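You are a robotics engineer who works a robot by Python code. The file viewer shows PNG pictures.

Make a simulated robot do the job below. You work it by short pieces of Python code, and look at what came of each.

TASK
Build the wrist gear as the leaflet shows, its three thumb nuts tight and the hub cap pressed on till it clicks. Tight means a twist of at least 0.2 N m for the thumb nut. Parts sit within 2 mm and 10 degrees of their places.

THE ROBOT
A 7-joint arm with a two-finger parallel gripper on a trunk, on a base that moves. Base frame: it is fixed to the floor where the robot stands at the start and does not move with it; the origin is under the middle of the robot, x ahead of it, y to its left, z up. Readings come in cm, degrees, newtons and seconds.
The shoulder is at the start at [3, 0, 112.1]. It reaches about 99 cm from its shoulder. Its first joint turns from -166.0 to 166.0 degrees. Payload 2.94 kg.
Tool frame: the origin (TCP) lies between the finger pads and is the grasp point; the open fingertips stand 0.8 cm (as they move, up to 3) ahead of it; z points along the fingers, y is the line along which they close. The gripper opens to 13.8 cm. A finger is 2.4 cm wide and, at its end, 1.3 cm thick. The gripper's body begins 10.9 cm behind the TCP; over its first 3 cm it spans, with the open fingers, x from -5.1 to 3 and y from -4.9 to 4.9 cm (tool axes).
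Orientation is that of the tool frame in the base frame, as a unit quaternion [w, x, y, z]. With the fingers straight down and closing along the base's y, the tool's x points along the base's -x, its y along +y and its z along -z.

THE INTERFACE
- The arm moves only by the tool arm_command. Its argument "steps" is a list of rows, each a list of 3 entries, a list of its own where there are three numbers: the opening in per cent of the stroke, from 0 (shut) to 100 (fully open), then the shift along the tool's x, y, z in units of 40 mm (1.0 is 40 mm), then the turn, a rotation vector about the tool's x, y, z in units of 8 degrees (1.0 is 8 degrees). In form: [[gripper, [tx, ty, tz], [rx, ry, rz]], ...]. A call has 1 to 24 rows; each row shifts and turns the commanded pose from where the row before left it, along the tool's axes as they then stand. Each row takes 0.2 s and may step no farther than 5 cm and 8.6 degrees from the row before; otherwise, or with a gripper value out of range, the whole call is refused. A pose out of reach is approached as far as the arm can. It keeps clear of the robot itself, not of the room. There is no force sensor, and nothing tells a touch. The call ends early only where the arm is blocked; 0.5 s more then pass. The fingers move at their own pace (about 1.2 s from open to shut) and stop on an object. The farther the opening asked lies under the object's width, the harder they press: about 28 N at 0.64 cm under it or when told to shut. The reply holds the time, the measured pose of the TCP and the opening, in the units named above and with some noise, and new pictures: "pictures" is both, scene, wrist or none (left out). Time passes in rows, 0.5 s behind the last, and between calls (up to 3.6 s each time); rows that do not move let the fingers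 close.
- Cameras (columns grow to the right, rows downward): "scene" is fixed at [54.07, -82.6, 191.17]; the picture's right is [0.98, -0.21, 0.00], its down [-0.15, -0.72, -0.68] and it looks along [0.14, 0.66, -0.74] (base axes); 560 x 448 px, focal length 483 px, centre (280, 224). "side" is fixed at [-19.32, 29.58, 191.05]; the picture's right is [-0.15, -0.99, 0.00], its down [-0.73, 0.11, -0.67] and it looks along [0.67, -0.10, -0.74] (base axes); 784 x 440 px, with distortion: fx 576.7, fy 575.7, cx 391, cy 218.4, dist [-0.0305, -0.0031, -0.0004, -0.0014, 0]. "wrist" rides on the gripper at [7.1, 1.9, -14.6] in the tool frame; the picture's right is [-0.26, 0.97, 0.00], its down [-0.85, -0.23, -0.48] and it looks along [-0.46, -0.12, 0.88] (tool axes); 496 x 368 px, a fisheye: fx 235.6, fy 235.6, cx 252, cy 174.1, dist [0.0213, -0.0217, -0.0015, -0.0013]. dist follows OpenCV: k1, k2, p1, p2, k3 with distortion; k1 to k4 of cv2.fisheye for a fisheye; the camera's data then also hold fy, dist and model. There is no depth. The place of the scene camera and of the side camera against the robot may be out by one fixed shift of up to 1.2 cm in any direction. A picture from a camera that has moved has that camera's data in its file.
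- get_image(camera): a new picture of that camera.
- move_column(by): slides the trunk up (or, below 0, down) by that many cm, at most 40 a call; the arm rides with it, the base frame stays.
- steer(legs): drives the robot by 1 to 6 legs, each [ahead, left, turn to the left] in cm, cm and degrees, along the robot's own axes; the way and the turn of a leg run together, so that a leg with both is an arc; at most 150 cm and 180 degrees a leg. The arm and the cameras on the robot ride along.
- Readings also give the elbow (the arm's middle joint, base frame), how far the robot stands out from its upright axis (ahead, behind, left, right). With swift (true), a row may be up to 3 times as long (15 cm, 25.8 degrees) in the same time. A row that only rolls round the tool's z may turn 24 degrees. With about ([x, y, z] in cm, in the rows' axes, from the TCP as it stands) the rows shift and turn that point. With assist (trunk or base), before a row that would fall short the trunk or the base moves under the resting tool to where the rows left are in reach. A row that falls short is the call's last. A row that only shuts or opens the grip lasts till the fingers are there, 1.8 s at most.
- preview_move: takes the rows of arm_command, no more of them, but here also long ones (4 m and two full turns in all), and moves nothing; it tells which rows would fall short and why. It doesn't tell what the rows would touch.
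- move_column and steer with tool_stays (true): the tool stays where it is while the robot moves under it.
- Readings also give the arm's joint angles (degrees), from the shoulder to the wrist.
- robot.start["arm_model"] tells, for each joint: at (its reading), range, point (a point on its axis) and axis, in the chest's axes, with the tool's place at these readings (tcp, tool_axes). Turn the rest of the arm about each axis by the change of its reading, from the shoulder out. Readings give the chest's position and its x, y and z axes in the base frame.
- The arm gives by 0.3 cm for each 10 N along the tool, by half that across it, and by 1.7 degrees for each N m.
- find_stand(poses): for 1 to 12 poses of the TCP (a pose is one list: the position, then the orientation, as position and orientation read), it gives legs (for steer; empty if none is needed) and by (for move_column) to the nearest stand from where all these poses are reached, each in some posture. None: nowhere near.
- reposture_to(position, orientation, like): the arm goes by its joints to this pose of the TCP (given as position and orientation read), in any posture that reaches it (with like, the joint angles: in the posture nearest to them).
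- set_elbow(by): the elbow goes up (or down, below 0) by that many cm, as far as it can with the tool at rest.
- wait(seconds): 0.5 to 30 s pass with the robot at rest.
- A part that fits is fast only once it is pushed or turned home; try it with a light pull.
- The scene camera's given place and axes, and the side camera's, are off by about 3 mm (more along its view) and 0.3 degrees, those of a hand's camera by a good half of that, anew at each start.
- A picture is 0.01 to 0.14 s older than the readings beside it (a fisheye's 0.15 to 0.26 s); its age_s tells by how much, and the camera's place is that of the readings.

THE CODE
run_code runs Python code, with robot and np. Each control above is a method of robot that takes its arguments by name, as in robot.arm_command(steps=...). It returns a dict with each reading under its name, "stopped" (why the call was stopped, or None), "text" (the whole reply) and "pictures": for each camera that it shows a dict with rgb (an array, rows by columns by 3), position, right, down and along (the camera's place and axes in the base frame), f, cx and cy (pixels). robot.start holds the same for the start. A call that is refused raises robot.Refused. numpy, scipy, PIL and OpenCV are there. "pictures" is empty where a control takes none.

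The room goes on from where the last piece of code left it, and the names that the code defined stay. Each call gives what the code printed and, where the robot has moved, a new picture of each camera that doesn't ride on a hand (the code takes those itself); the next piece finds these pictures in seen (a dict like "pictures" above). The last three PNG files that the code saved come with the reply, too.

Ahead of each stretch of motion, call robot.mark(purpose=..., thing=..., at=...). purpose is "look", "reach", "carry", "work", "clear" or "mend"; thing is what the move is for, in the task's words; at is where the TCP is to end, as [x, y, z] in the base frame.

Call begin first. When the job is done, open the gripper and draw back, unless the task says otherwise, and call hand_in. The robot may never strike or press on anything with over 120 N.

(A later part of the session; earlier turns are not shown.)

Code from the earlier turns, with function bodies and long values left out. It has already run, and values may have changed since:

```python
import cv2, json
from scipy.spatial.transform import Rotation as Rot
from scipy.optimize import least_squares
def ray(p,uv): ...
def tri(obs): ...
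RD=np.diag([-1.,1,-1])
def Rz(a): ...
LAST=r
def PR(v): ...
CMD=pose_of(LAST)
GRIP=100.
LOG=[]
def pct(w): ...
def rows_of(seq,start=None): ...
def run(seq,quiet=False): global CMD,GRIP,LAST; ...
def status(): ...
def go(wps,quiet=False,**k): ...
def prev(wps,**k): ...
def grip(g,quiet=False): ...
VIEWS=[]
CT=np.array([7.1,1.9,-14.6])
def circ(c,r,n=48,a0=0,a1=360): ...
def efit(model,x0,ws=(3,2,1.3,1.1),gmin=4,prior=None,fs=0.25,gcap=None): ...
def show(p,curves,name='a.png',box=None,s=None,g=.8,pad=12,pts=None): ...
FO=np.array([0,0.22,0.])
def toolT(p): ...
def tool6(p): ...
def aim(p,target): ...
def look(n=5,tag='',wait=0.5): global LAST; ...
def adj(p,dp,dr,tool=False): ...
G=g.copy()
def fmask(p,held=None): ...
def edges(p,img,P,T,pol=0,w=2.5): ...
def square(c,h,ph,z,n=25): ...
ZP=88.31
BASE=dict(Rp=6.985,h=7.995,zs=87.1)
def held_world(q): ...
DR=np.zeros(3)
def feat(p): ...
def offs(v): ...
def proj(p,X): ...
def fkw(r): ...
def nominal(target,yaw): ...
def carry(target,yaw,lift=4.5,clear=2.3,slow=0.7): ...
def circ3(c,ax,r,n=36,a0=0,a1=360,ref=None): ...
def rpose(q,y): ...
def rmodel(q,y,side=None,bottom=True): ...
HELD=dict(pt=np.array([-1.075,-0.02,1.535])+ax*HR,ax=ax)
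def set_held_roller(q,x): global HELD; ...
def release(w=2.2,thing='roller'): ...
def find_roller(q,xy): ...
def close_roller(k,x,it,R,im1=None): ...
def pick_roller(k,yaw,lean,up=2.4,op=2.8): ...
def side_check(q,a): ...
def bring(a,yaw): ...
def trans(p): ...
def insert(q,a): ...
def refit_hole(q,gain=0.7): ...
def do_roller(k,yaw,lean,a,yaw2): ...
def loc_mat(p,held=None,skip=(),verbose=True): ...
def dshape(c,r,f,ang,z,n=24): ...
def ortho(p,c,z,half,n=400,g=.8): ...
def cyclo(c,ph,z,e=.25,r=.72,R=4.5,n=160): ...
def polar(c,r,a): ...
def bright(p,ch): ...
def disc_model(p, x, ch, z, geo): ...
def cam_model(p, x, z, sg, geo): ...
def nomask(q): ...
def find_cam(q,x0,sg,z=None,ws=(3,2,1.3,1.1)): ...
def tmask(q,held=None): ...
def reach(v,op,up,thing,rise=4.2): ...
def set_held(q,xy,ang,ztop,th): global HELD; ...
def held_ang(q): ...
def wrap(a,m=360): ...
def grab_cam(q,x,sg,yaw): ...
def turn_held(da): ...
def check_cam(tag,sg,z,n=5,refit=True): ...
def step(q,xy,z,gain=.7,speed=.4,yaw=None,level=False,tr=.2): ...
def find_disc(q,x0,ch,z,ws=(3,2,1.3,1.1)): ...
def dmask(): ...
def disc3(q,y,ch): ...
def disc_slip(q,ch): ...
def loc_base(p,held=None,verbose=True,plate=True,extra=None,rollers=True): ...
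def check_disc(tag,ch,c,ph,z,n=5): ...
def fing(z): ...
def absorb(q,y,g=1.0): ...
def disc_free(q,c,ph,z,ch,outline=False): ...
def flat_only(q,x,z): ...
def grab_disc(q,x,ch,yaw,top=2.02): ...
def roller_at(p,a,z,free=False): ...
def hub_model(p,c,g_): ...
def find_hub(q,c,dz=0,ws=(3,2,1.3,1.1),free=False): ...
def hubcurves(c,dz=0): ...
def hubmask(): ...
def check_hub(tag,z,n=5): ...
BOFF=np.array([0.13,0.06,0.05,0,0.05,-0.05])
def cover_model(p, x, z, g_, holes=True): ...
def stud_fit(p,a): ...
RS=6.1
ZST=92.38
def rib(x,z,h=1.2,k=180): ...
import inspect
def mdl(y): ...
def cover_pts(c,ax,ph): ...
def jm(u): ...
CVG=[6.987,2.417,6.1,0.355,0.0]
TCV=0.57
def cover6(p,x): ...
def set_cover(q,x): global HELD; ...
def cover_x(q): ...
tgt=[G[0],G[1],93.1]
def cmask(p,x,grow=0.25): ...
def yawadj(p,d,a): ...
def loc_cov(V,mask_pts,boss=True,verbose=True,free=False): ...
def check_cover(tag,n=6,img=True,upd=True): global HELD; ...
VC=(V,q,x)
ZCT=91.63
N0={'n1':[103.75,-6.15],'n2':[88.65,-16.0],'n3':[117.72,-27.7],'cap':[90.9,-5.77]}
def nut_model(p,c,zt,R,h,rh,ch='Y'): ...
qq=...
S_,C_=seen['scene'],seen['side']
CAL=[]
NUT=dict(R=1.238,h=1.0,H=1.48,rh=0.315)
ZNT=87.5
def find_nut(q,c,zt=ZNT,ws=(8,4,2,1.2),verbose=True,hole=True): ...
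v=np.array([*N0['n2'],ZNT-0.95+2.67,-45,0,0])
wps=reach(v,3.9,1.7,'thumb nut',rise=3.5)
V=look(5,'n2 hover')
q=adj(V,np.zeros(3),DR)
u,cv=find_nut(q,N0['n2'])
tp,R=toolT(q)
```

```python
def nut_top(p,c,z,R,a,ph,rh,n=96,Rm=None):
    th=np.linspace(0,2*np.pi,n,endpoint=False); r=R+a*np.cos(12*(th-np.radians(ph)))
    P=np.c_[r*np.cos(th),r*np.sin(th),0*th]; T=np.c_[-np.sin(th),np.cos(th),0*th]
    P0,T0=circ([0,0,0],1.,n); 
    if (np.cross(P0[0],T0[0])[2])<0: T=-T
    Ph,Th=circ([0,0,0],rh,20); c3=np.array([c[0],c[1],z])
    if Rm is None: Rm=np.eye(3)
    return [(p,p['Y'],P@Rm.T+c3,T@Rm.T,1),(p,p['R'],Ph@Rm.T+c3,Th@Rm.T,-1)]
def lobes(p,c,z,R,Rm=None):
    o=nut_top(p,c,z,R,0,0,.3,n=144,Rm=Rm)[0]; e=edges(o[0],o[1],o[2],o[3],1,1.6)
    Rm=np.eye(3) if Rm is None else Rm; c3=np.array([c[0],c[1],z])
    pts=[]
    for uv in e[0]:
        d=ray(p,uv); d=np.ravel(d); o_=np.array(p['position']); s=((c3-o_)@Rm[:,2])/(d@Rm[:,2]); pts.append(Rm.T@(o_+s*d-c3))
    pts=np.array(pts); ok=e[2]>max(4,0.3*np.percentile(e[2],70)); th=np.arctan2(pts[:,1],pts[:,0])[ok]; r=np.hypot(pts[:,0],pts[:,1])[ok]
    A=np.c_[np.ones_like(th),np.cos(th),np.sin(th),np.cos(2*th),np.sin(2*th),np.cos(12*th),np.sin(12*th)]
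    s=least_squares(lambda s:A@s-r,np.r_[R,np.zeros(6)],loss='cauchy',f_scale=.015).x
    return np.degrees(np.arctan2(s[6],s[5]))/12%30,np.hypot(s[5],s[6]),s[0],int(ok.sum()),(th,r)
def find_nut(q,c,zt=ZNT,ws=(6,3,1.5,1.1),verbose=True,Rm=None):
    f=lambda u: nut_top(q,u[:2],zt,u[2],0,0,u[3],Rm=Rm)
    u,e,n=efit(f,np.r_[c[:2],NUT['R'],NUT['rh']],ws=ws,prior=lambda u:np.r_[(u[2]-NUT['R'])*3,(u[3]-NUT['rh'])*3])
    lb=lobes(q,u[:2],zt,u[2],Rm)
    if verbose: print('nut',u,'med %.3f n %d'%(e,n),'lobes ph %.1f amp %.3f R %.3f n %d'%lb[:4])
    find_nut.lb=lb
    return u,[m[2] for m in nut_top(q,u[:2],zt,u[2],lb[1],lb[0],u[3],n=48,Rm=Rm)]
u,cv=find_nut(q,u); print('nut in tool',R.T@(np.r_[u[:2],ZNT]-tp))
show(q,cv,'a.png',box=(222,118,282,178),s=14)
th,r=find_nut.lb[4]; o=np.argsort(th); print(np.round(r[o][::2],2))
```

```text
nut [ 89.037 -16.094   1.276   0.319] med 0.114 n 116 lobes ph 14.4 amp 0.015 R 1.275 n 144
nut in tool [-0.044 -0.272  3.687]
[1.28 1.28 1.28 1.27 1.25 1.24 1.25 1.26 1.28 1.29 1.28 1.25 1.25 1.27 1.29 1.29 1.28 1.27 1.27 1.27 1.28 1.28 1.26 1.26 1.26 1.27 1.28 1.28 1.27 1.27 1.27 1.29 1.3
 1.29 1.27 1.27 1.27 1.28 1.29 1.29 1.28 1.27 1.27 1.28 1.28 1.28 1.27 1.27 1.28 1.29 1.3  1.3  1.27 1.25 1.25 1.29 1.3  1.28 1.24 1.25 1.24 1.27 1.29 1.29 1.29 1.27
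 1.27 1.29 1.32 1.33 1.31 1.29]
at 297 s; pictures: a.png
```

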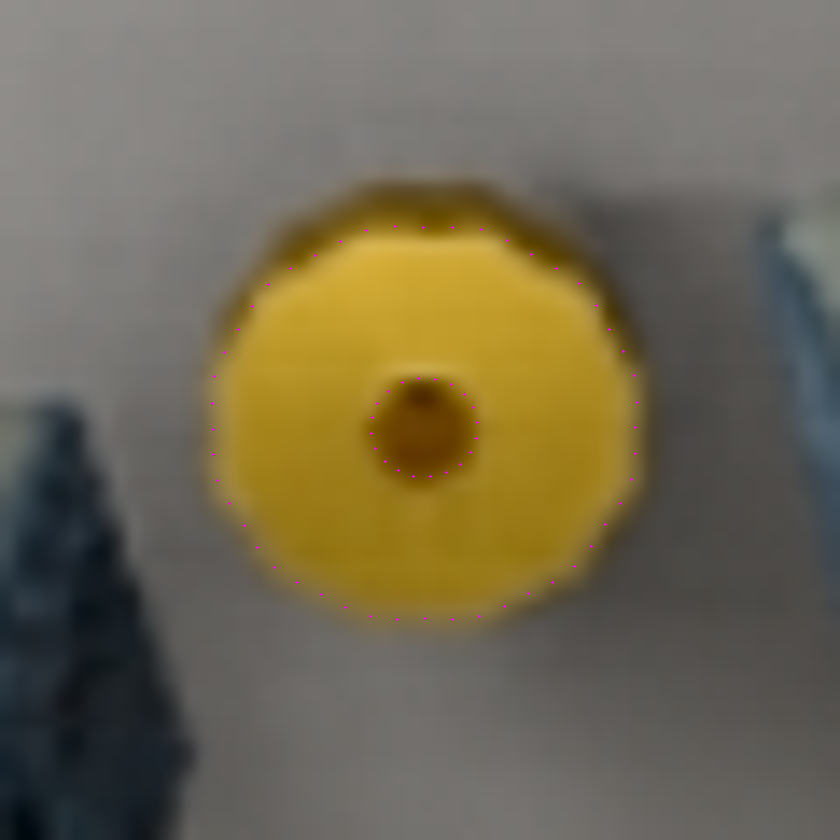

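```python
def nut_top(p,c,z,R,a,ph,rh,n=96,Rm=None,ch='R'):
    th=np.linspace(0,2*np.pi,n,endpoint=False); r=R+a*np.cos(12*(th-np.radians(ph)))
    P=np.c_[r*np.cos(th),r*np.sin(th),0*th]; T=np.c_[-np.sin(th),np.cos(th),0*th]
    P0,T0=circ([0,0,0],1.,n); 
    if (np.cross(P0[0],T0[0])[2])<0: T=-T
    Ph,Th=circ([0,0,0],rh,24); c3=np.array([c[0],c[1],z])
    if Rm is None: Rm=np.eye(3)
    return [(p,p[ch],P@Rm.T+c3,T@Rm.T,1),(p,p['R'],Ph@Rm.T+c3,Th@Rm.T,-1)]
def find_nut(q,c,zt=ZNT,ws=(6,3),verbose=True,Rm=None):
    u=np.r_[c[:2],NUT['R'],NUT['rh']]; pr=lambda u:np.r_[(u[2]-NUT['R'])*3,(u[3]-NUT['rh'])*3]
    if ws: u,e,n=efit(lambda u: nut_top(q,u[:2],zt,u[2],0,0,u[3],Rm=Rm,ch='Y'),u,ws=ws,prior=pr)
    u,e,n=efit(lambda u: nut_top(q,u[:2],zt,u[2],0,0,u[3],Rm=Rm),u,ws=(1.8,1.3),prior=pr,fs=.5)
    lb=lobes(q,u[:2],zt,u[2],Rm)
    h,_,nh=efit(lambda w: nut_top(q,w[:2],zt,u[2],0,0,w[2],Rm=Rm)[1:],u[[0,1,3]],ws=(1.3,1.1))
    if verbose: print('nut',u,'med %.3f n %d'%(e,n),'hole-rim',h[:2]-u[:2],'lobes ph %.1f amp %.3f R %.3f n %d'%lb[:4])
    find_nut.lb=lb; find_nut.h=h
    return u,[m[2] for m in nut_top(q,u[:2],zt,u[2],lb[1],lb[0],u[3],n=48,Rm=Rm)]
u,cv=find_nut(q,u); print('nut in tool',R.T@(np.r_[u[:2],ZNT]-tp))
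show(q,cv,'a.png',box=(222,118,282,178),s=14)
th,r=find_nut.lb[4]; o=np.argsort(th); print(np.round(r[o][::2],2))
```

```text
nut [ 89.049 -16.115   1.275   0.326] med 0.113 n 120 hole-rim [-0.012  0.001] lobes ph 15.2 amp 0.021 R 1.275 n 137
nut in tool [-0.067 -0.278  3.687]
[1.26 1.25 1.28 1.3  1.27 1.26 1.25 1.27 1.29 1.3  1.3  1.26 1.25 1.27 1.29 1.3  1.29 1.27 1.27 1.24 1.24 1.24 1.25 1.26 1.28 1.27 1.26 1.28 1.27 1.29 1.3  1.27 1.27
 1.25 1.26 1.29 1.31 1.29 1.28 1.28 1.29 1.3  1.29 1.25 1.26 1.26 1.3  1.31 1.3  1.28 1.25 1.27 1.28 1.3  1.27 1.25 1.23 1.24 1.26 1.28 1.29 1.28 1.28 1.26 1.27 1.29
 1.3  1.28 1.27]
at 297 s; pictures: a.png
```

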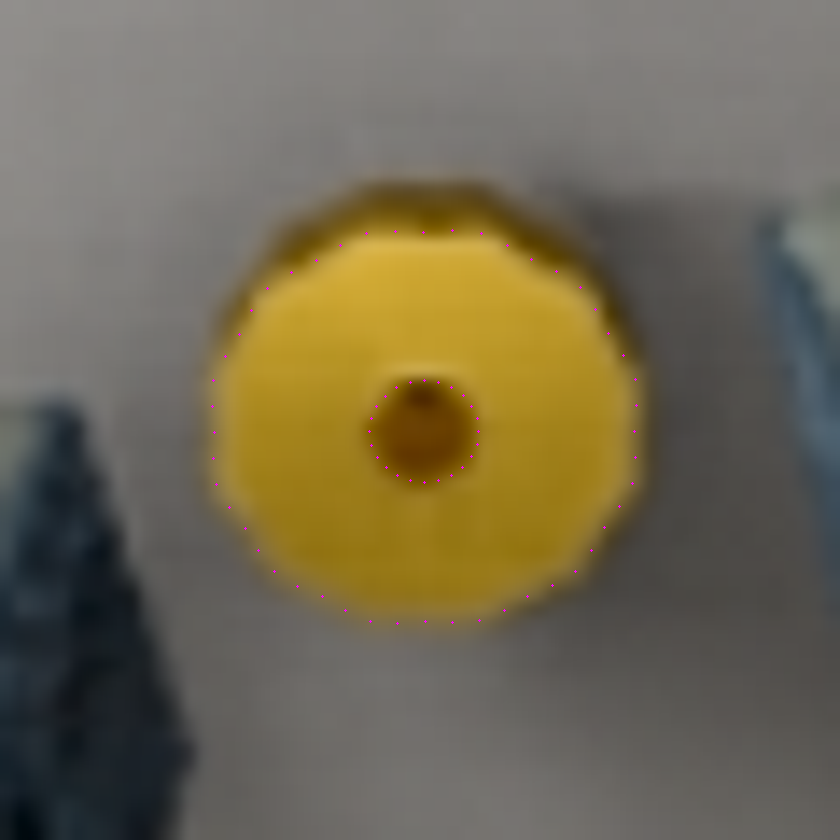

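```python
NUT['R']=1.272
def flat_yaw(ph,near):  # yaw whose closing axis meets flats
    return near+((ph+15-90-near+15)%30-15)
yw=flat_yaw(find_nut.lb[0],-36); 
v=np.array([0,0,0,yw,0,0.]); v[:3]=np.r_[u[:2],ZNT]-PR(v)@np.array([-0.09,-0.02,1.72])
t=aim(q,v); t[:2]+=0.5*trans(q)[:2]; print(v,t,trans(q))
a=CMD.copy(); a[:2]=t[:2]; a[3]=(t[3]+a[3])/2; a[2]-=.5
go([(a,None,0.6),(t,None,0.6)],blend=.4)
V=look(4,'n2 low'); feat(V); V['mask']=fmask(V,None); q=adj(V,np.zeros(3),DR)
u,cv=find_nut(q,u); tp,R=toolT(q); print(tool6(q),'nut in tool',R.T@(np.r_[u[:2],ZNT]-tp))
show(q,cv,'a.png',box=(190,90,330,210),s=8)
```

```text
[ 88.981 -16.053  89.22  -29.769   0.      0.   ] [ 88.855 -16.267  89.129 -29.704   0.086  -0.055] [-0.051  0.018  0.     0.     0.     0.   ]
t 300.3 meas [ 88.65  -16.31   89.23  -29.767  -0.111  -0.029] err [-0.205 -0.043  0.101 -0.063 -0.197  0.026] w 3.85 q [21.4, 63.7, 65.1, 85.7, 120.1, -69.9, -96.9] chest [31.58, -32.55, 112.11]
nut [ 89.096 -16.075   1.287   0.332] med 0.170 n 120 hole-rim [-0.03   0.018] lobes ph 13.8 amp 0.023 R 1.287 n 144
[ 88.926 -16.078  89.197 -29.909  -0.005   0.082] nut in tool [-0.146  0.085  1.697]
at 301 s; pictures: scene, side, a.png
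```

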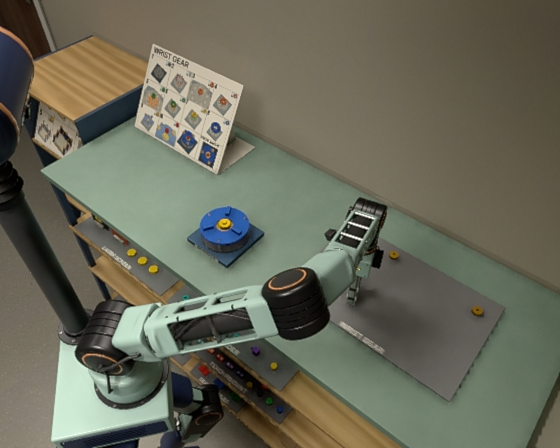

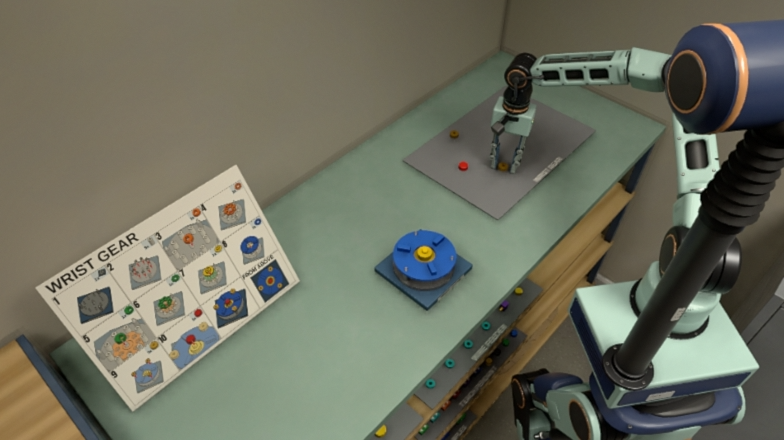

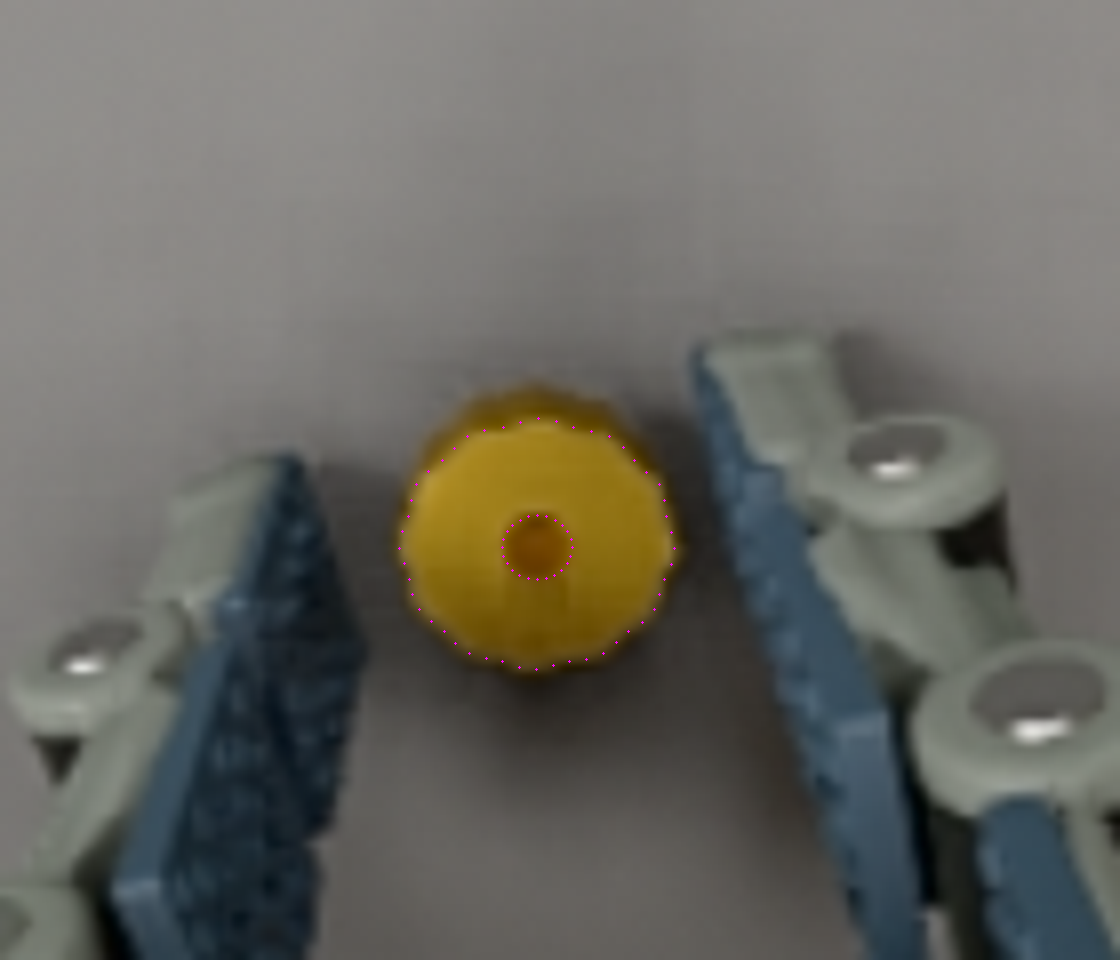

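```python
grip(pct(1.6))
V=look(6,'n2 gripped'); feat(V); V['mask']=fmask(V,None); q=adj(V,np.zeros(3),DR)
u,cv=find_nut(q,u,ws=(4,2)); tp,R=toolT(q); print(tool6(q),'nut in tool',R.T@(np.r_[u[:2],ZNT]-tp),LAST['gripper_width'])
set_held(q,u,find_nut.lb[0],ZNT,NUT['H']); H0=dict(HELD); U0=u.copy()
show(q,cv,'a.png',box=(190,90,330,210),s=8)
```

```text
t 301.6 meas [ 88.67  -16.28   89.23  -29.767  -0.111  -0.029] err [-0.185 -0.013  0.101 -0.063 -0.197  0.026] w 2.59 q [21.3, 63.7, 65.1, 85.6, 120.1, -69.9, -96.9] chest [31.58, -32.55, 112.11]
nut [ 89.091 -16.159   1.278   0.323] med 0.127 n 74 hole-rim [-0.012  0.013] lobes ph 13.0 amp 0.024 R 1.281 n 78
[ 88.946 -16.029  89.197 -29.91   -0.004   0.077] nut in tool [-0.191 -0.042  1.697] 2.59
held {'pt': array([-0.191, -0.044,  3.177]), 'ax': array([-0.   , -0.001,  1.   ]), 'dir': array([-0.732,  0.681,  0.001]), 'th': 1.48}
at 302 s; pictures: scene, side, a.png
```

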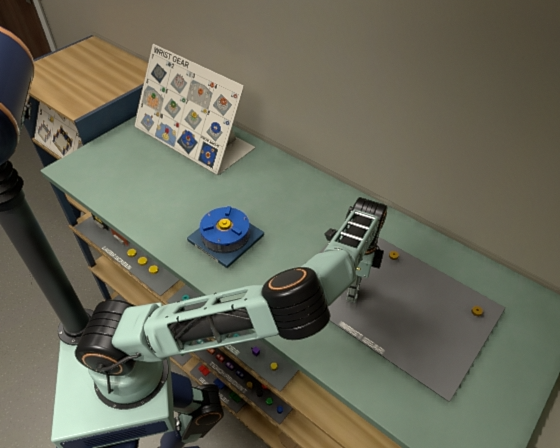

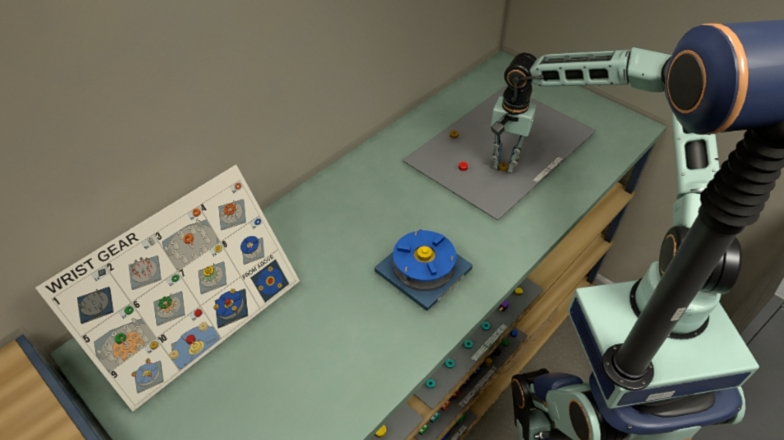

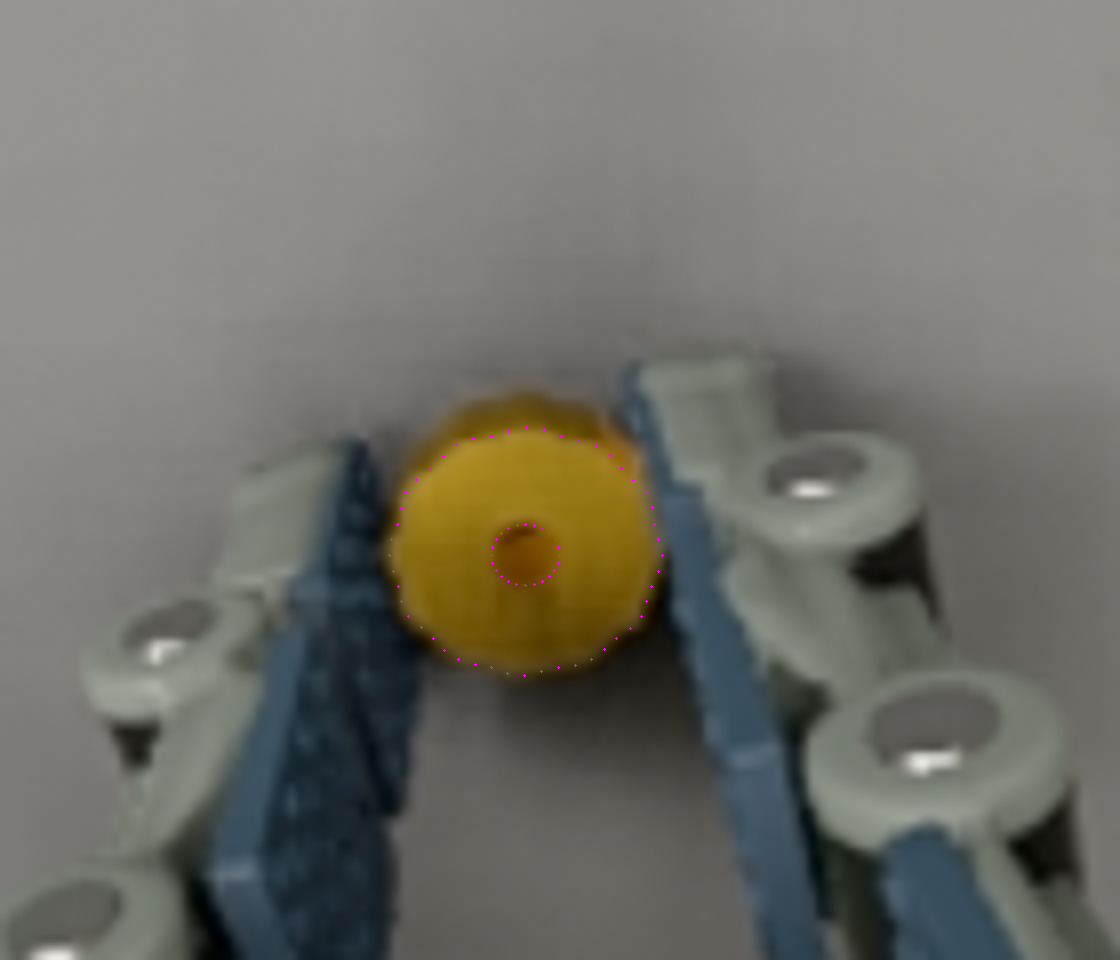

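```python
ST=[np.array(polar(G,RS,G[2]+60+120*j)) for j in range(3)]; ON=[]
XCV=np.array([59.15,10.94,8.55])
def nutmask(q,c,zt,g=.2): 
    P=circ([c[0],c[1],zt],1.3+g,24)[0]; return np.vstack([P,P-[0,0,1.5]])
def hullmask(p,P):
    m=np.zeros(p['R'].shape,np.uint8); cv2.fillConvexPoly(m,cv2.convexHull(np.round(proj(p,P)).astype(np.int32)),1); return cv2.dilate(m,np.ones((3,3),np.uint8))>0
def rim_curves(q,c,z,R,th,outer,n):
    P,T=circ([c[0],c[1],z],R,n); N=(P-[c[0],c[1],z])/R*(1 if outer else -1)
    vis=((np.array(rim_curves.cam)-P)*N).sum(1)>0
    P=P.copy(); P[vis,2]-=th
    return P,T
def loc_asm(V,held=True,verbose=True,yaw=True,extra=None):
    feat(V); q0=adj(V,np.array([0,0.15,0]),DR); m=fmask(V,None)
    if held:
        c,ax=held_world(q0); m=m|hullmask(q0,nutmask(q0,c-ax*HELD['th'],(c-ax*HELD['th'])[2]))
    for j in ON: m=m|hullmask(q0,nutmask(q0,ST[j],93.3,.3))
    if extra is not None: m=m|hullmask(q0,extra)
    W=dict(V); W['mask']=m
    P=circ([*G[:2],ZCT],7.25,60)[0]; Pl=circ([*G[:2],ZP],BASE['Rp']+.15,60)[0]
    W2=dict(V); W2['mask']=m|hullmask(q0,np.vstack([P,Pl]))
    W3=dict(W); m3=m.copy()
    for k in (60,180,300): m3|=hullmask(q0,rib(XCV,ZCT,1.25,k))
    W3['mask']=m3
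    rim_curves.cam=q0['position']
    RO=rim_curves(q0,XCV,ZCT,CVG[0],TCV,True,160); RI=rim_curves(q0,XCV,ZCT,CVG[1],TCV,False,50); top=RI[0][:,2]>ZCT-.1
    def model(d):
        q2=yawadj(W2,d,d[3]); q3=yawadj(W3,d,d[3])
        return [(q2,V['GB'],*square(G,BASE['h'],G[2],BASE['zs'],100),-1),(q3,V['BR'],*RO,1),(q3,V['BR'],RI[0][top],RI[1][top],-1)]
    d,e,n=efit(model,np.array([0,0.15,0,0]),ws=(6,3,1.5,1.1),prior=lambda d:np.r_[(d[:3]-[0,.15,0])/.3*.05,d[3]/.3*.1])
    loc_asm.cv=[m_[2] for m_ in model(d)]
    if verbose: print('loc_asm',d,'med %.3f n %d'%(e,n),[int((w>0).sum()) for w in efit.W])
    q=yawadj(V,d,d[3]); q['mask']=fmask(V,None); return q
def held_Rm(q):
    ax=held_world(q)[1]; return Rot.from_rotvec(np.cross([0,0,1],-ax)).as_matrix()
def check_nut(j,tag,n=5,img=True,wait=.5,upd=True):
    V=look(n,tag,wait); q=loc_asm(V); c,ax=held_world(q); top=c-ax*HELD['th']
    u,cv=find_nut(q,top,top[2],ws=(3,),Rm=held_Rm(q),verbose=False); lb=find_nut.lb
    tp,R=toolT(q); dlt=R.T@(np.r_[u[:2],top[2]]-top)
    slip=(lb[0]-held_ang(q)+15)%30-15
    print('%s: bottom dxy %s z %.3f top %.3f tilt %s | in-hand shift %s R %.3f hole-rim %s slip %.1f amp %.3f | off %s w %.2f q7 %.1f'%(tag,c[:2]-ST[j],c[2],top[2],np.degrees(ax[:2]),dlt[:2],u[2],find_nut.h[:2]-u[:2],slip,lb[1],CMD-tool6(q),LAST['gripper_width'],LAST['joint angles'][6]))
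    if img: show(q,cv+loc_asm.cv+[circ([*ST[k],ZST],.3,12)[0] for k in range(3) if k not in ON],'a.png',box=(110,20,410,260),s=4)
    check_nut.u=u; check_nut.d=dlt
    return V,q
# test the localiser on the released-cover view
qq=loc_asm(VC[0],held=False); print(np.array(qq['position'])-VC[1]['position'])
J=0; tgt=[*ST[J],ZST+0.5]; print(nominal(tgt,70))
wps=carry(tgt,70,lift=4.0); prev(wps)
```

```text
Traceback (most recent call last):
  File "code114", line 45, in <module>
    qq=loc_asm(VC[0],held=False); print(np.array(qq['position'])-VC[1]['position'])
  File "code114", line 29, in loc_asm
    d,e,n=efit(model,np.array([0,0.15,0,0]),ws=(6,3,1.5,1.1),prior=lambda d:np.r_[(d[:3]-[0,.15,0])/.3*.05,d[3]/.3*.1])
          ~~~~^^^^^^^^^^^^^^^^^^^^^^^^^^^^^^^^^^^^^^^^^^^^^^^^^^^^^^^^^^^^^^^^^^^^^^^^^^^^^^^^^^^^^^^^^^^^^^^^^^^^^^^^^
  File "code15", line 24, in efit
    W=[np.where(e[2]>gmin,np.minimum(e[2]/(gcap or max(np.percentile(e[2],70),gmin)),1),0) for e in E]
                                                       ~~~~~~~~~~~~~^^^^^^^^^
IndexError: index -1 is out of bounds for axis 0 with size 0
at 302 s; pictures: none, as the robot has not moved
```

```python
def loc_asm(V,held=True,verbose=True,yaw=True,extra=None):
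    feat(V); q0=adj(V,np.array([0,0.15,0]),DR); m=fmask(V,None)
    if held:
        c,ax=held_world(q0); m=m|hullmask(q0,nutmask(q0,c-ax*HELD['th'],(c-ax*HELD['th'])[2]))
    for j in ON: m=m|hullmask(q0,nutmask(q0,ST[j],93.3,.3))
    if extra is not None: m=m|hullmask(q0,extra)
    P=circ([*G[:2],ZCT],7.25,60)[0]; Pl=circ([*G[:2],ZP],BASE['Rp']+.15,60)[0]
    W2=dict(V); W2['mask']=m|hullmask(q0,np.vstack([P,Pl]))
    W3=dict(V); m3=m.copy()
    for k in (60,180,300): m3|=hullmask(q0,rib(XCV,ZCT,1.25,k))
    m3|=hullmask(q0,np.vstack([circ([*G[:2],z_],1.6,24)[0] for z_ in (91,92.3)]))
    W3['mask']=m3
    rim_curves.cam=q0['position']
    RO=rim_curves(q0,XCV,ZCT,CVG[0],TCV,True,160); RI=rim_curves(q0,XCV,ZCT,CVG[1],TCV,False,50)
    def model(d):
        q2=yawadj(W2,d,d[3]); q3=yawadj(W3,d,d[3])
        return [(q2,V['GB'],*square(G,BASE['h'],G[2],BASE['zs'],100),-1),(q3,V['BR'],*RO,1),(q3,V['BR'],*RI,-1)]
    d,e,n=efit(model,np.array([0,0.15,0,0]),ws=(6,3,1.5,1.1),prior=lambda d:np.r_[(d[:3]-[0,.15,0])/.3*.05,d[3]/.3*.1])
    loc_asm.cv=[m_[2] for m_ in model(d)]
    if verbose: print('loc_asm',d,'med %.3f n %d'%(e,n),[int((w>0).sum()) for w in efit.W])
    q=yawadj(V,d,d[3]); q['mask']=fmask(V,None); return q
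qq=loc_asm(VC[0],held=False); print(np.array(qq['position'])-VC[1]['position'])
# stud tips in that view
for j in range(3):
    w_,e,n=efit(lambda w:[(qq,qq['L'],*circ([w[0],w[1],ZST],w[2],20),1)],np.r_[ST[j],.22],ws=(2,1.3,1.1)); print(j,w_[:2]-ST[j],w_[2],e,n)
J=0; tgt=[*ST[J],ZST+0.5]; print(nominal(tgt,70))
wps=carry(tgt,70,lift=4.0); prev(wps)
```

```text
loc_asm [0.112 0.379 0.187 0.028] med 0.100 n 283 [109, 124, 50]
[ 0.004  0.004 -0.01 ]
0 [ 0.02  -0.006] 0.1992586967894913 0.08180082515337586 20
1 [0.023 0.014] 0.20154933065454456 0.09665624354138787 20
2 [ 0.008 -0.011] 0.21224846439259798 0.08236721331784135 20
[65.438 11.641 96.107 70.     0.046  0.027]
19 rows; every row is in reach
at 302 s; pictures: scene, side
```

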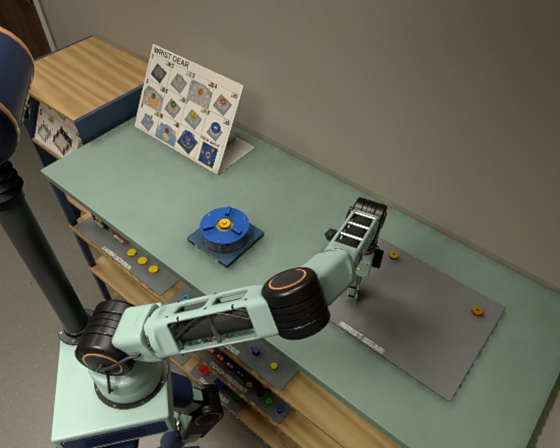

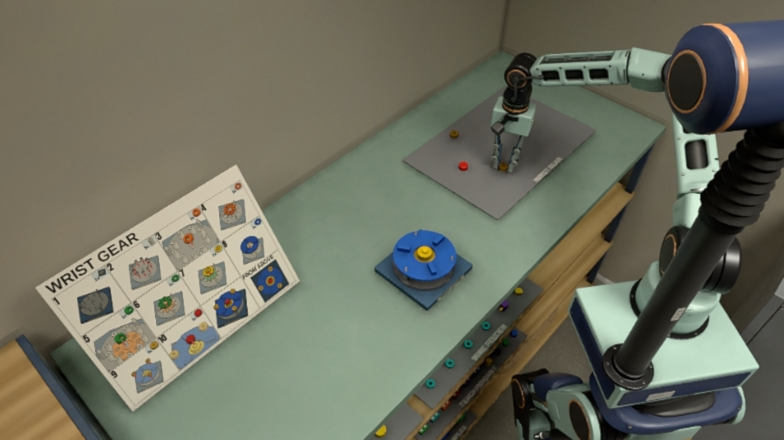

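```python
ST=[s+np.array([0.015,0]) for s in ST]
robot.mark(purpose='carry',thing='thumb nut',at=[*map(float,ST[J]),95.0])
go(wps)
V,q=check_nut(J,'nut1 hover')
```

```text
t 306.2 meas [65.55  11.51  96.06  69.956  0.254 -0.038] err [ 0.112 -0.131 -0.047 -0.044  0.208 -0.065] w 2.59 q [-9.8, 64.9, 80.9, 90.0, 115.3, -81.6, -153.7] chest [31.59, -32.55, 112.11]
loc_asm [ 0.247 -0.129  0.053  0.021] med 0.099 n 290 [117, 123, 50]
nut1 hover: bottom dxy [0.345 0.104] z 92.937 top 94.417 tilt [0.027 0.194] | in-hand shift [0.005 0.007] R 1.249 hole-rim [0.001 0.005] slip -1.1 amp 0.011 | off [-0.021 -0.109 -0.006  0.048 -0.142 -0.091] w 2.59 q7 -153.7
at 307 s; pictures: scene, side, a.png
```

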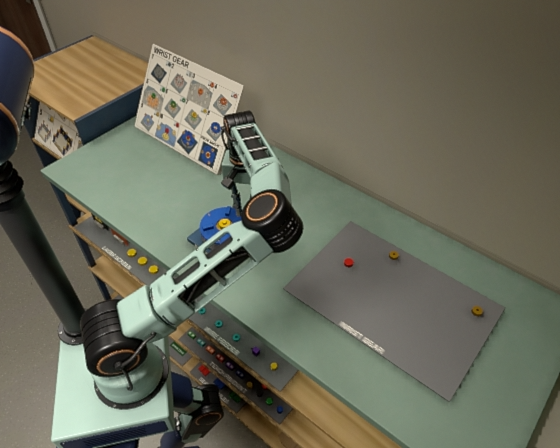

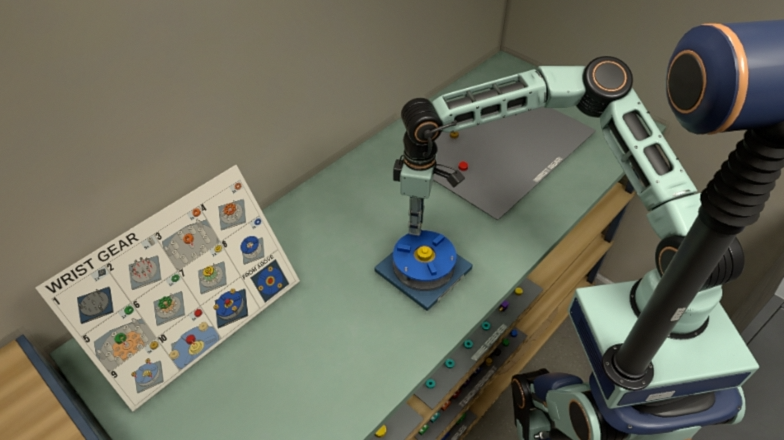

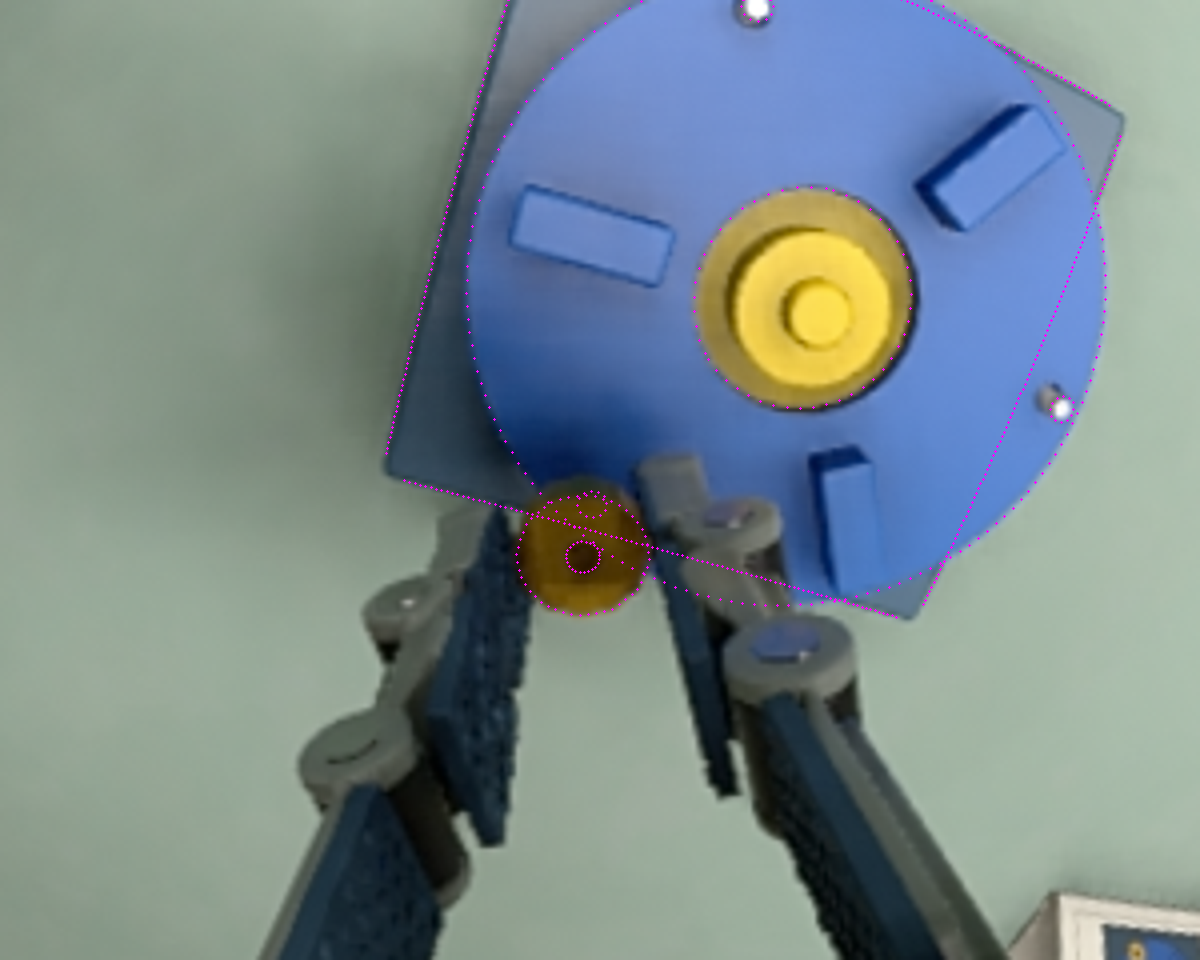

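```python
step(q,ST[J],92.68,gain=.9,speed=.35,level=True,tr=.3)
V,q=check_nut(J,'nut1 92.65',img=False)
```

```text
loc_asm [ 0.028 -0.105  0.035  0.002] med 0.104 n 294 [122, 122, 50]
nut1 92.65: bottom dxy [ 0.102 -0.011] z 92.680 top 94.160 tilt [0.09  0.261] | in-hand shift [0.006 0.002] R 1.261 hole-rim [-0.003  0.006] slip 2.5 amp 0.019 | off [-0.048 -0.085 -0.005  0.043 -0.417 -0.096] w 2.59 q7 -153.2
at 308 s; pictures: scene, side
```

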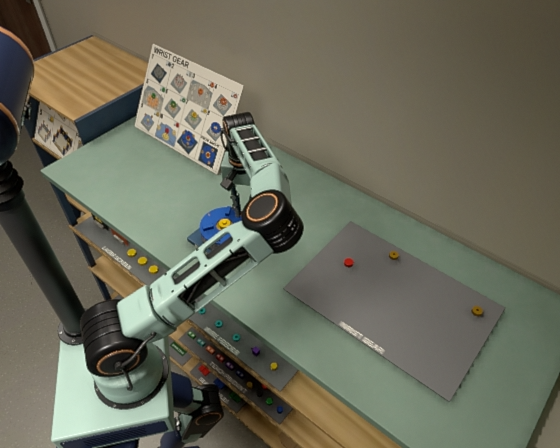

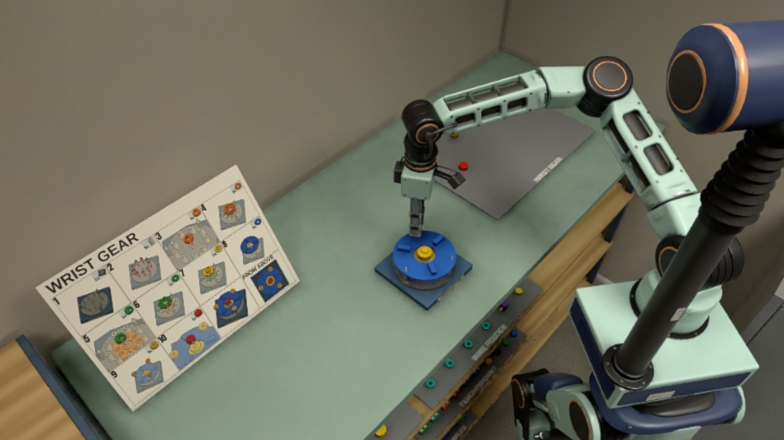

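```python
def dip(q,j,z,gain=.75,n=3):
    c,ax=held_world(q); t1=CMD.copy(); t1[:2]-=gain*(c[:2]-ST[j]); t2=t1.copy(); t2[2]+=z-c[2]
    run([(t1+(t2-t1)*k/n,GRIP) for k in range(n+1)],True)
dip(q,J,92.0)
V,q=check_nut(J,'nut1 92.0')
```

```text
loc_asm [ 0.18  -0.075  0.08   0.122] med 0.101 n 289 [119, 120, 50]
nut1 92.0: bottom dxy [-0.033 -0.075] z 92.230 top 93.710 tilt [0.119 0.203] | in-hand shift [-0.007  0.002] R 1.276 hole-rim [-0.005 -0.004] slip 0.1 amp 0.010 | off [ 0.013 -0.015 -0.236  0.058 -0.373 -0.049] w 2.59 q7 -152.8
at 309 s; pictures: scene, side, a.png
```

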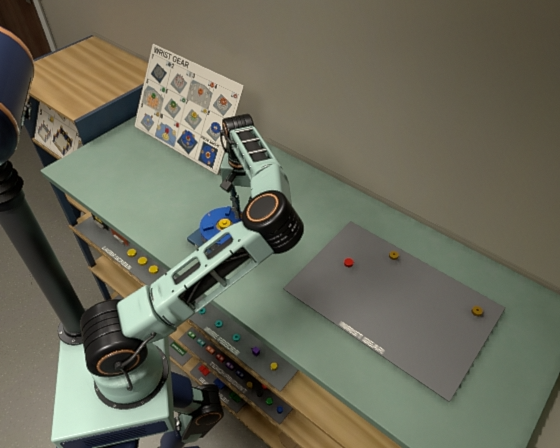

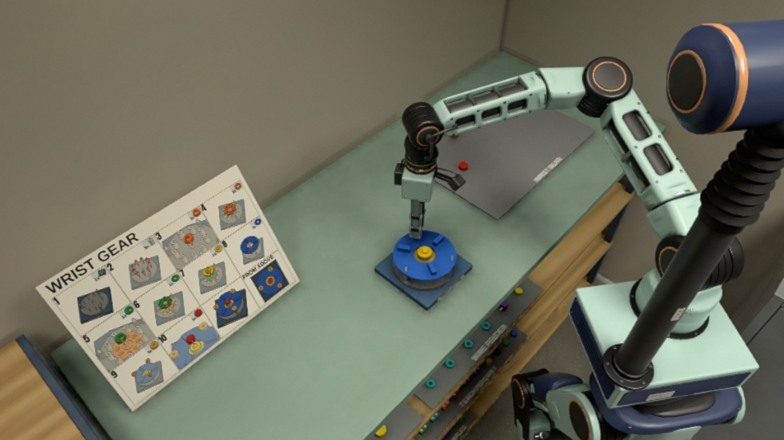

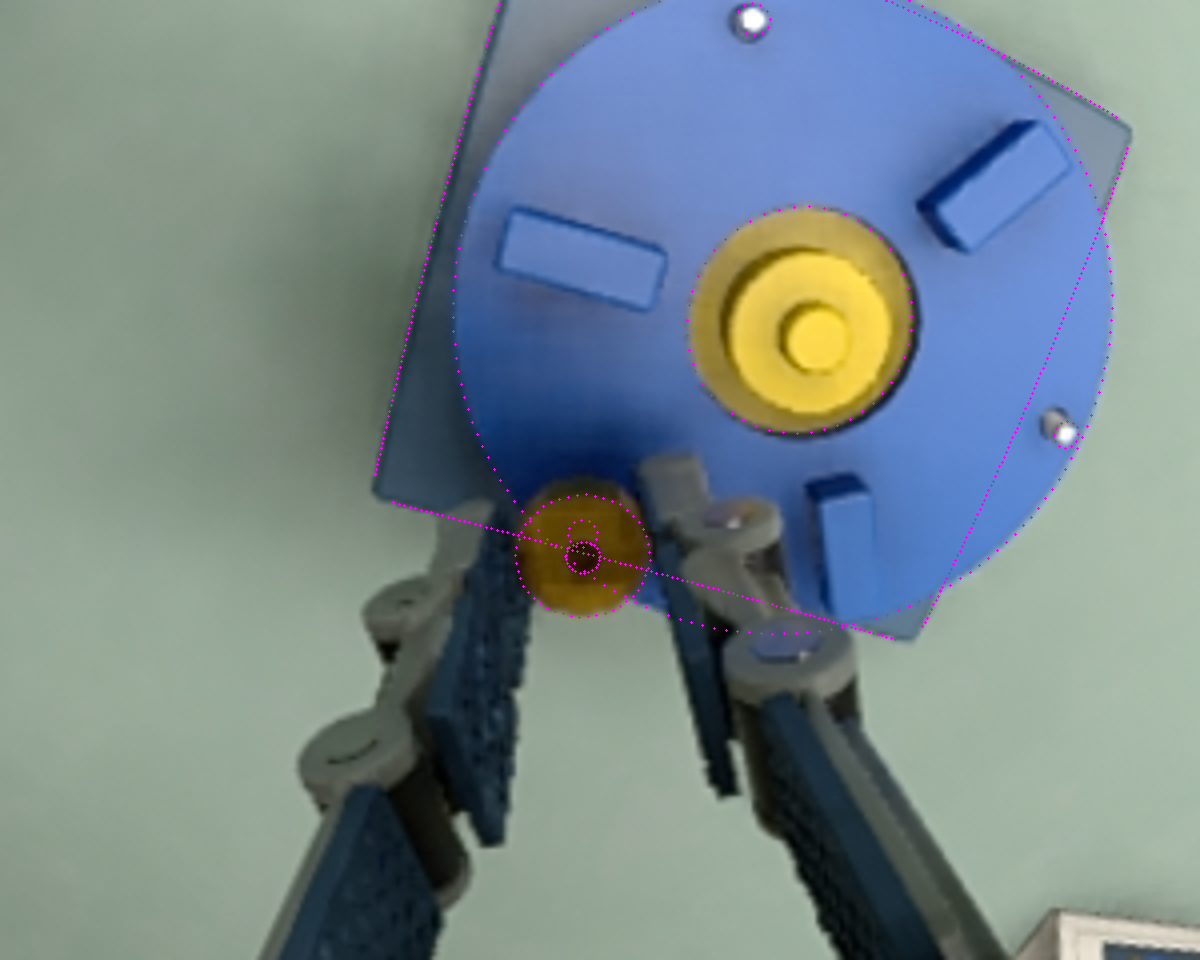

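```python
def to6(p,Rm,near):
    y,pp,s=Rot.from_matrix(Rm@RD.T).as_euler('ZYX',degrees=True); y=near+(y-near+180)%360-180
    return np.r_[p,y,-pp,s]
def rolls(rows,quiet=True):
    """rows: list of (deg clockwise, world shift or None, grip or None)"""
    global CMD,GRIP,LAST
    steps=[]; c=CMD.copy(); g=GRIP
    for a,sh,gg in rows:
        Rm=PR(c); g=g if gg is None else gg
        tr=np.zeros(3) if sh is None else Rm.T@np.array(sh,float)
        steps.append([float(g),[float(x_) for x_ in tr/4],[0.,0.,float(a/8)]])
        c=to6(c[:3]+Rm@tr,Rm@Rz(a),c[3]-a)
    r=robot.arm_command(steps=steps); LAST=r; CMD=c; GRIP=g; LOG.append((CMD.copy(),GRIP,{k:v for k,v in r.items() if k!='pictures'}))
    if r['stopped']: print('STOPPED',r['stopped'],r['text']); raise RuntimeError('stopped')
    if not quiet: status()
robot.mark(purpose='work',thing='thumb nut',at=[*map(float,ST[J]),94.8])
rolls([(6,[0.03,0.07,0],None),(14,None,None),(20,None,None),(20,None,None),(20,None,None),(10,None,None)],False)
V,q=check_nut(J,'nut1 -90')
```

```text
t 311.0 meas [ 65.07   11.74   95.21  -19.923  -0.206  -0.152] err [-0.049  0.115  0.039  0.077 -0.22  -0.007] w 2.59 q [-13.4, 55.5, 68.2, 90.5, 126.7, -72.0, -68.7] chest [31.59, -32.56, 112.11]
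loc_asm [-0.116  0.018  0.106  0.045] med 0.102 n 284 [120, 117, 47]
nut1 -90: bottom dxy [-0.031  0.017] z 92.121 top 93.601 tilt [-0.222 -0.269] | in-hand shift [-0.002 -0.016] R 1.290 hole-rim [0.001 0.014] slip -1.4 amp 0.018 | off [ 0.086 -0.332 -0.128 -0.239  0.136  0.105] w 2.59 q7 -68.9
at 312 s; pictures: scene, side, a.png
```

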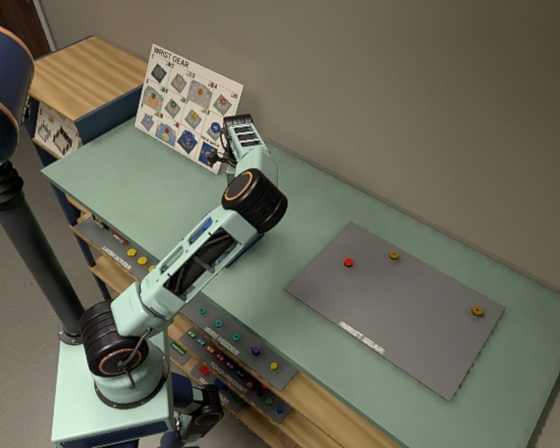

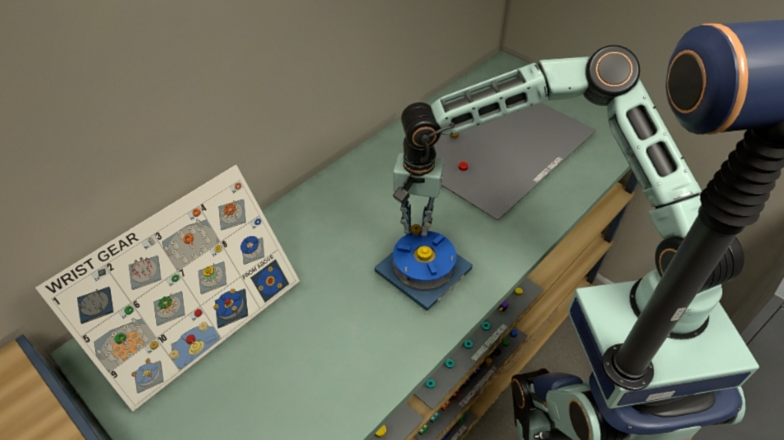

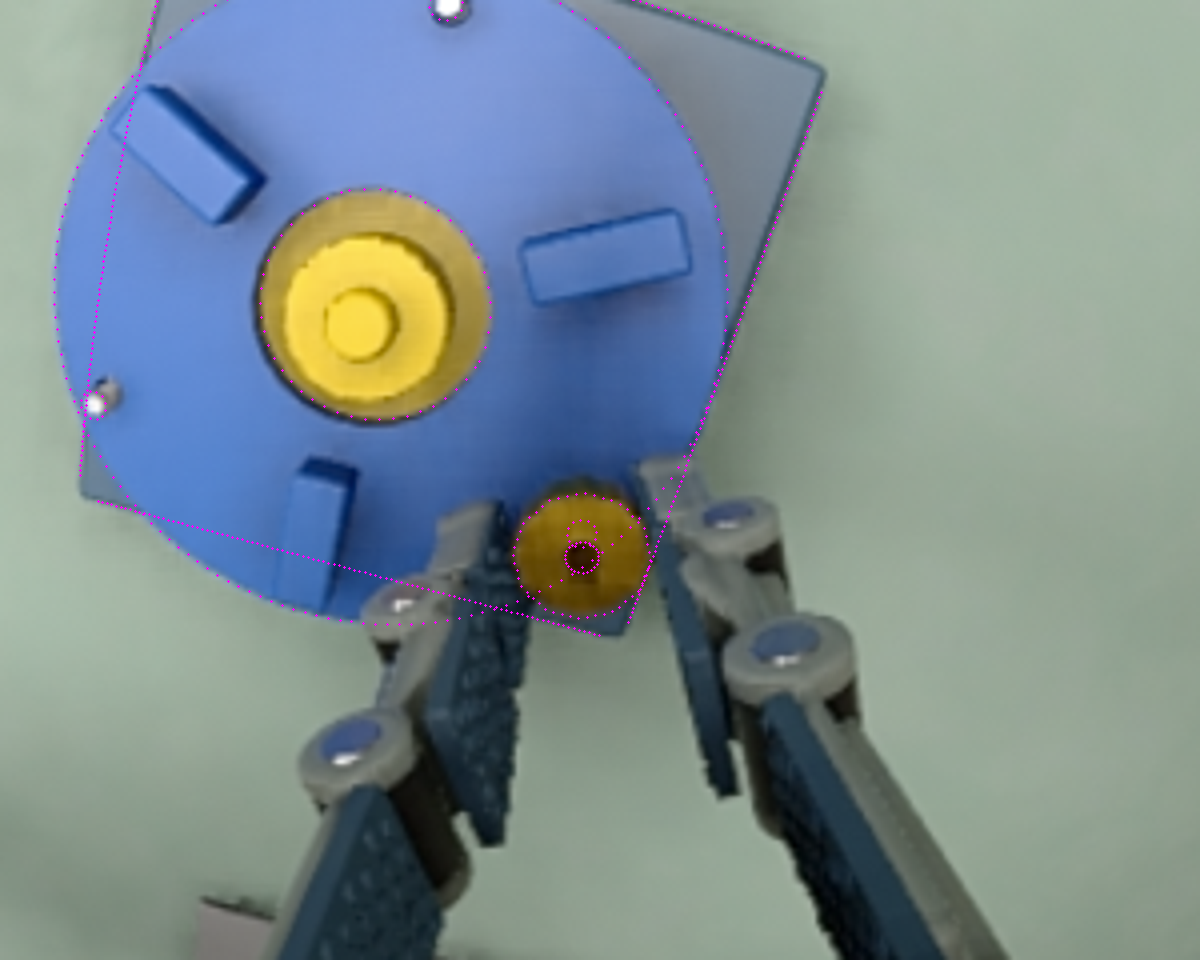

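```python
rolls([(8,[0,0.03,-0.1],None)]+[(21,None,None)]*5+[(7,None,None)],False)
V,q=check_nut(J,'nut1 -210')
```

```text
t 313.5 meas [  65.25    11.76    95.02  -140.122   -0.108    0.039] err [ 0.131  0.105 -0.051 -0.122 -0.227 -0.046] w 2.59 q [-23.8, 43.1, 46.2, 90.8, 145.5, -61.0, 40.1] chest [31.59, -32.51, 112.08]
loc_asm [-0.049  0.381  0.086 -0.182] med 0.117 n 233 [151, 64, 18]
nut1 -210: bottom dxy [-0.035 -0.052] z 91.850 top 93.330 tilt [0.029 0.037] | in-hand shift [-0.002  0.001] R 1.282 hole-rim [ 0.002 -0.   ] slip 0.2 amp 0.019 | off [-0.236 -0.205  0.044  0.533  0.169  0.018] w 2.59 q7 40.1
at 314 s; pictures: scene, side, a.png
```

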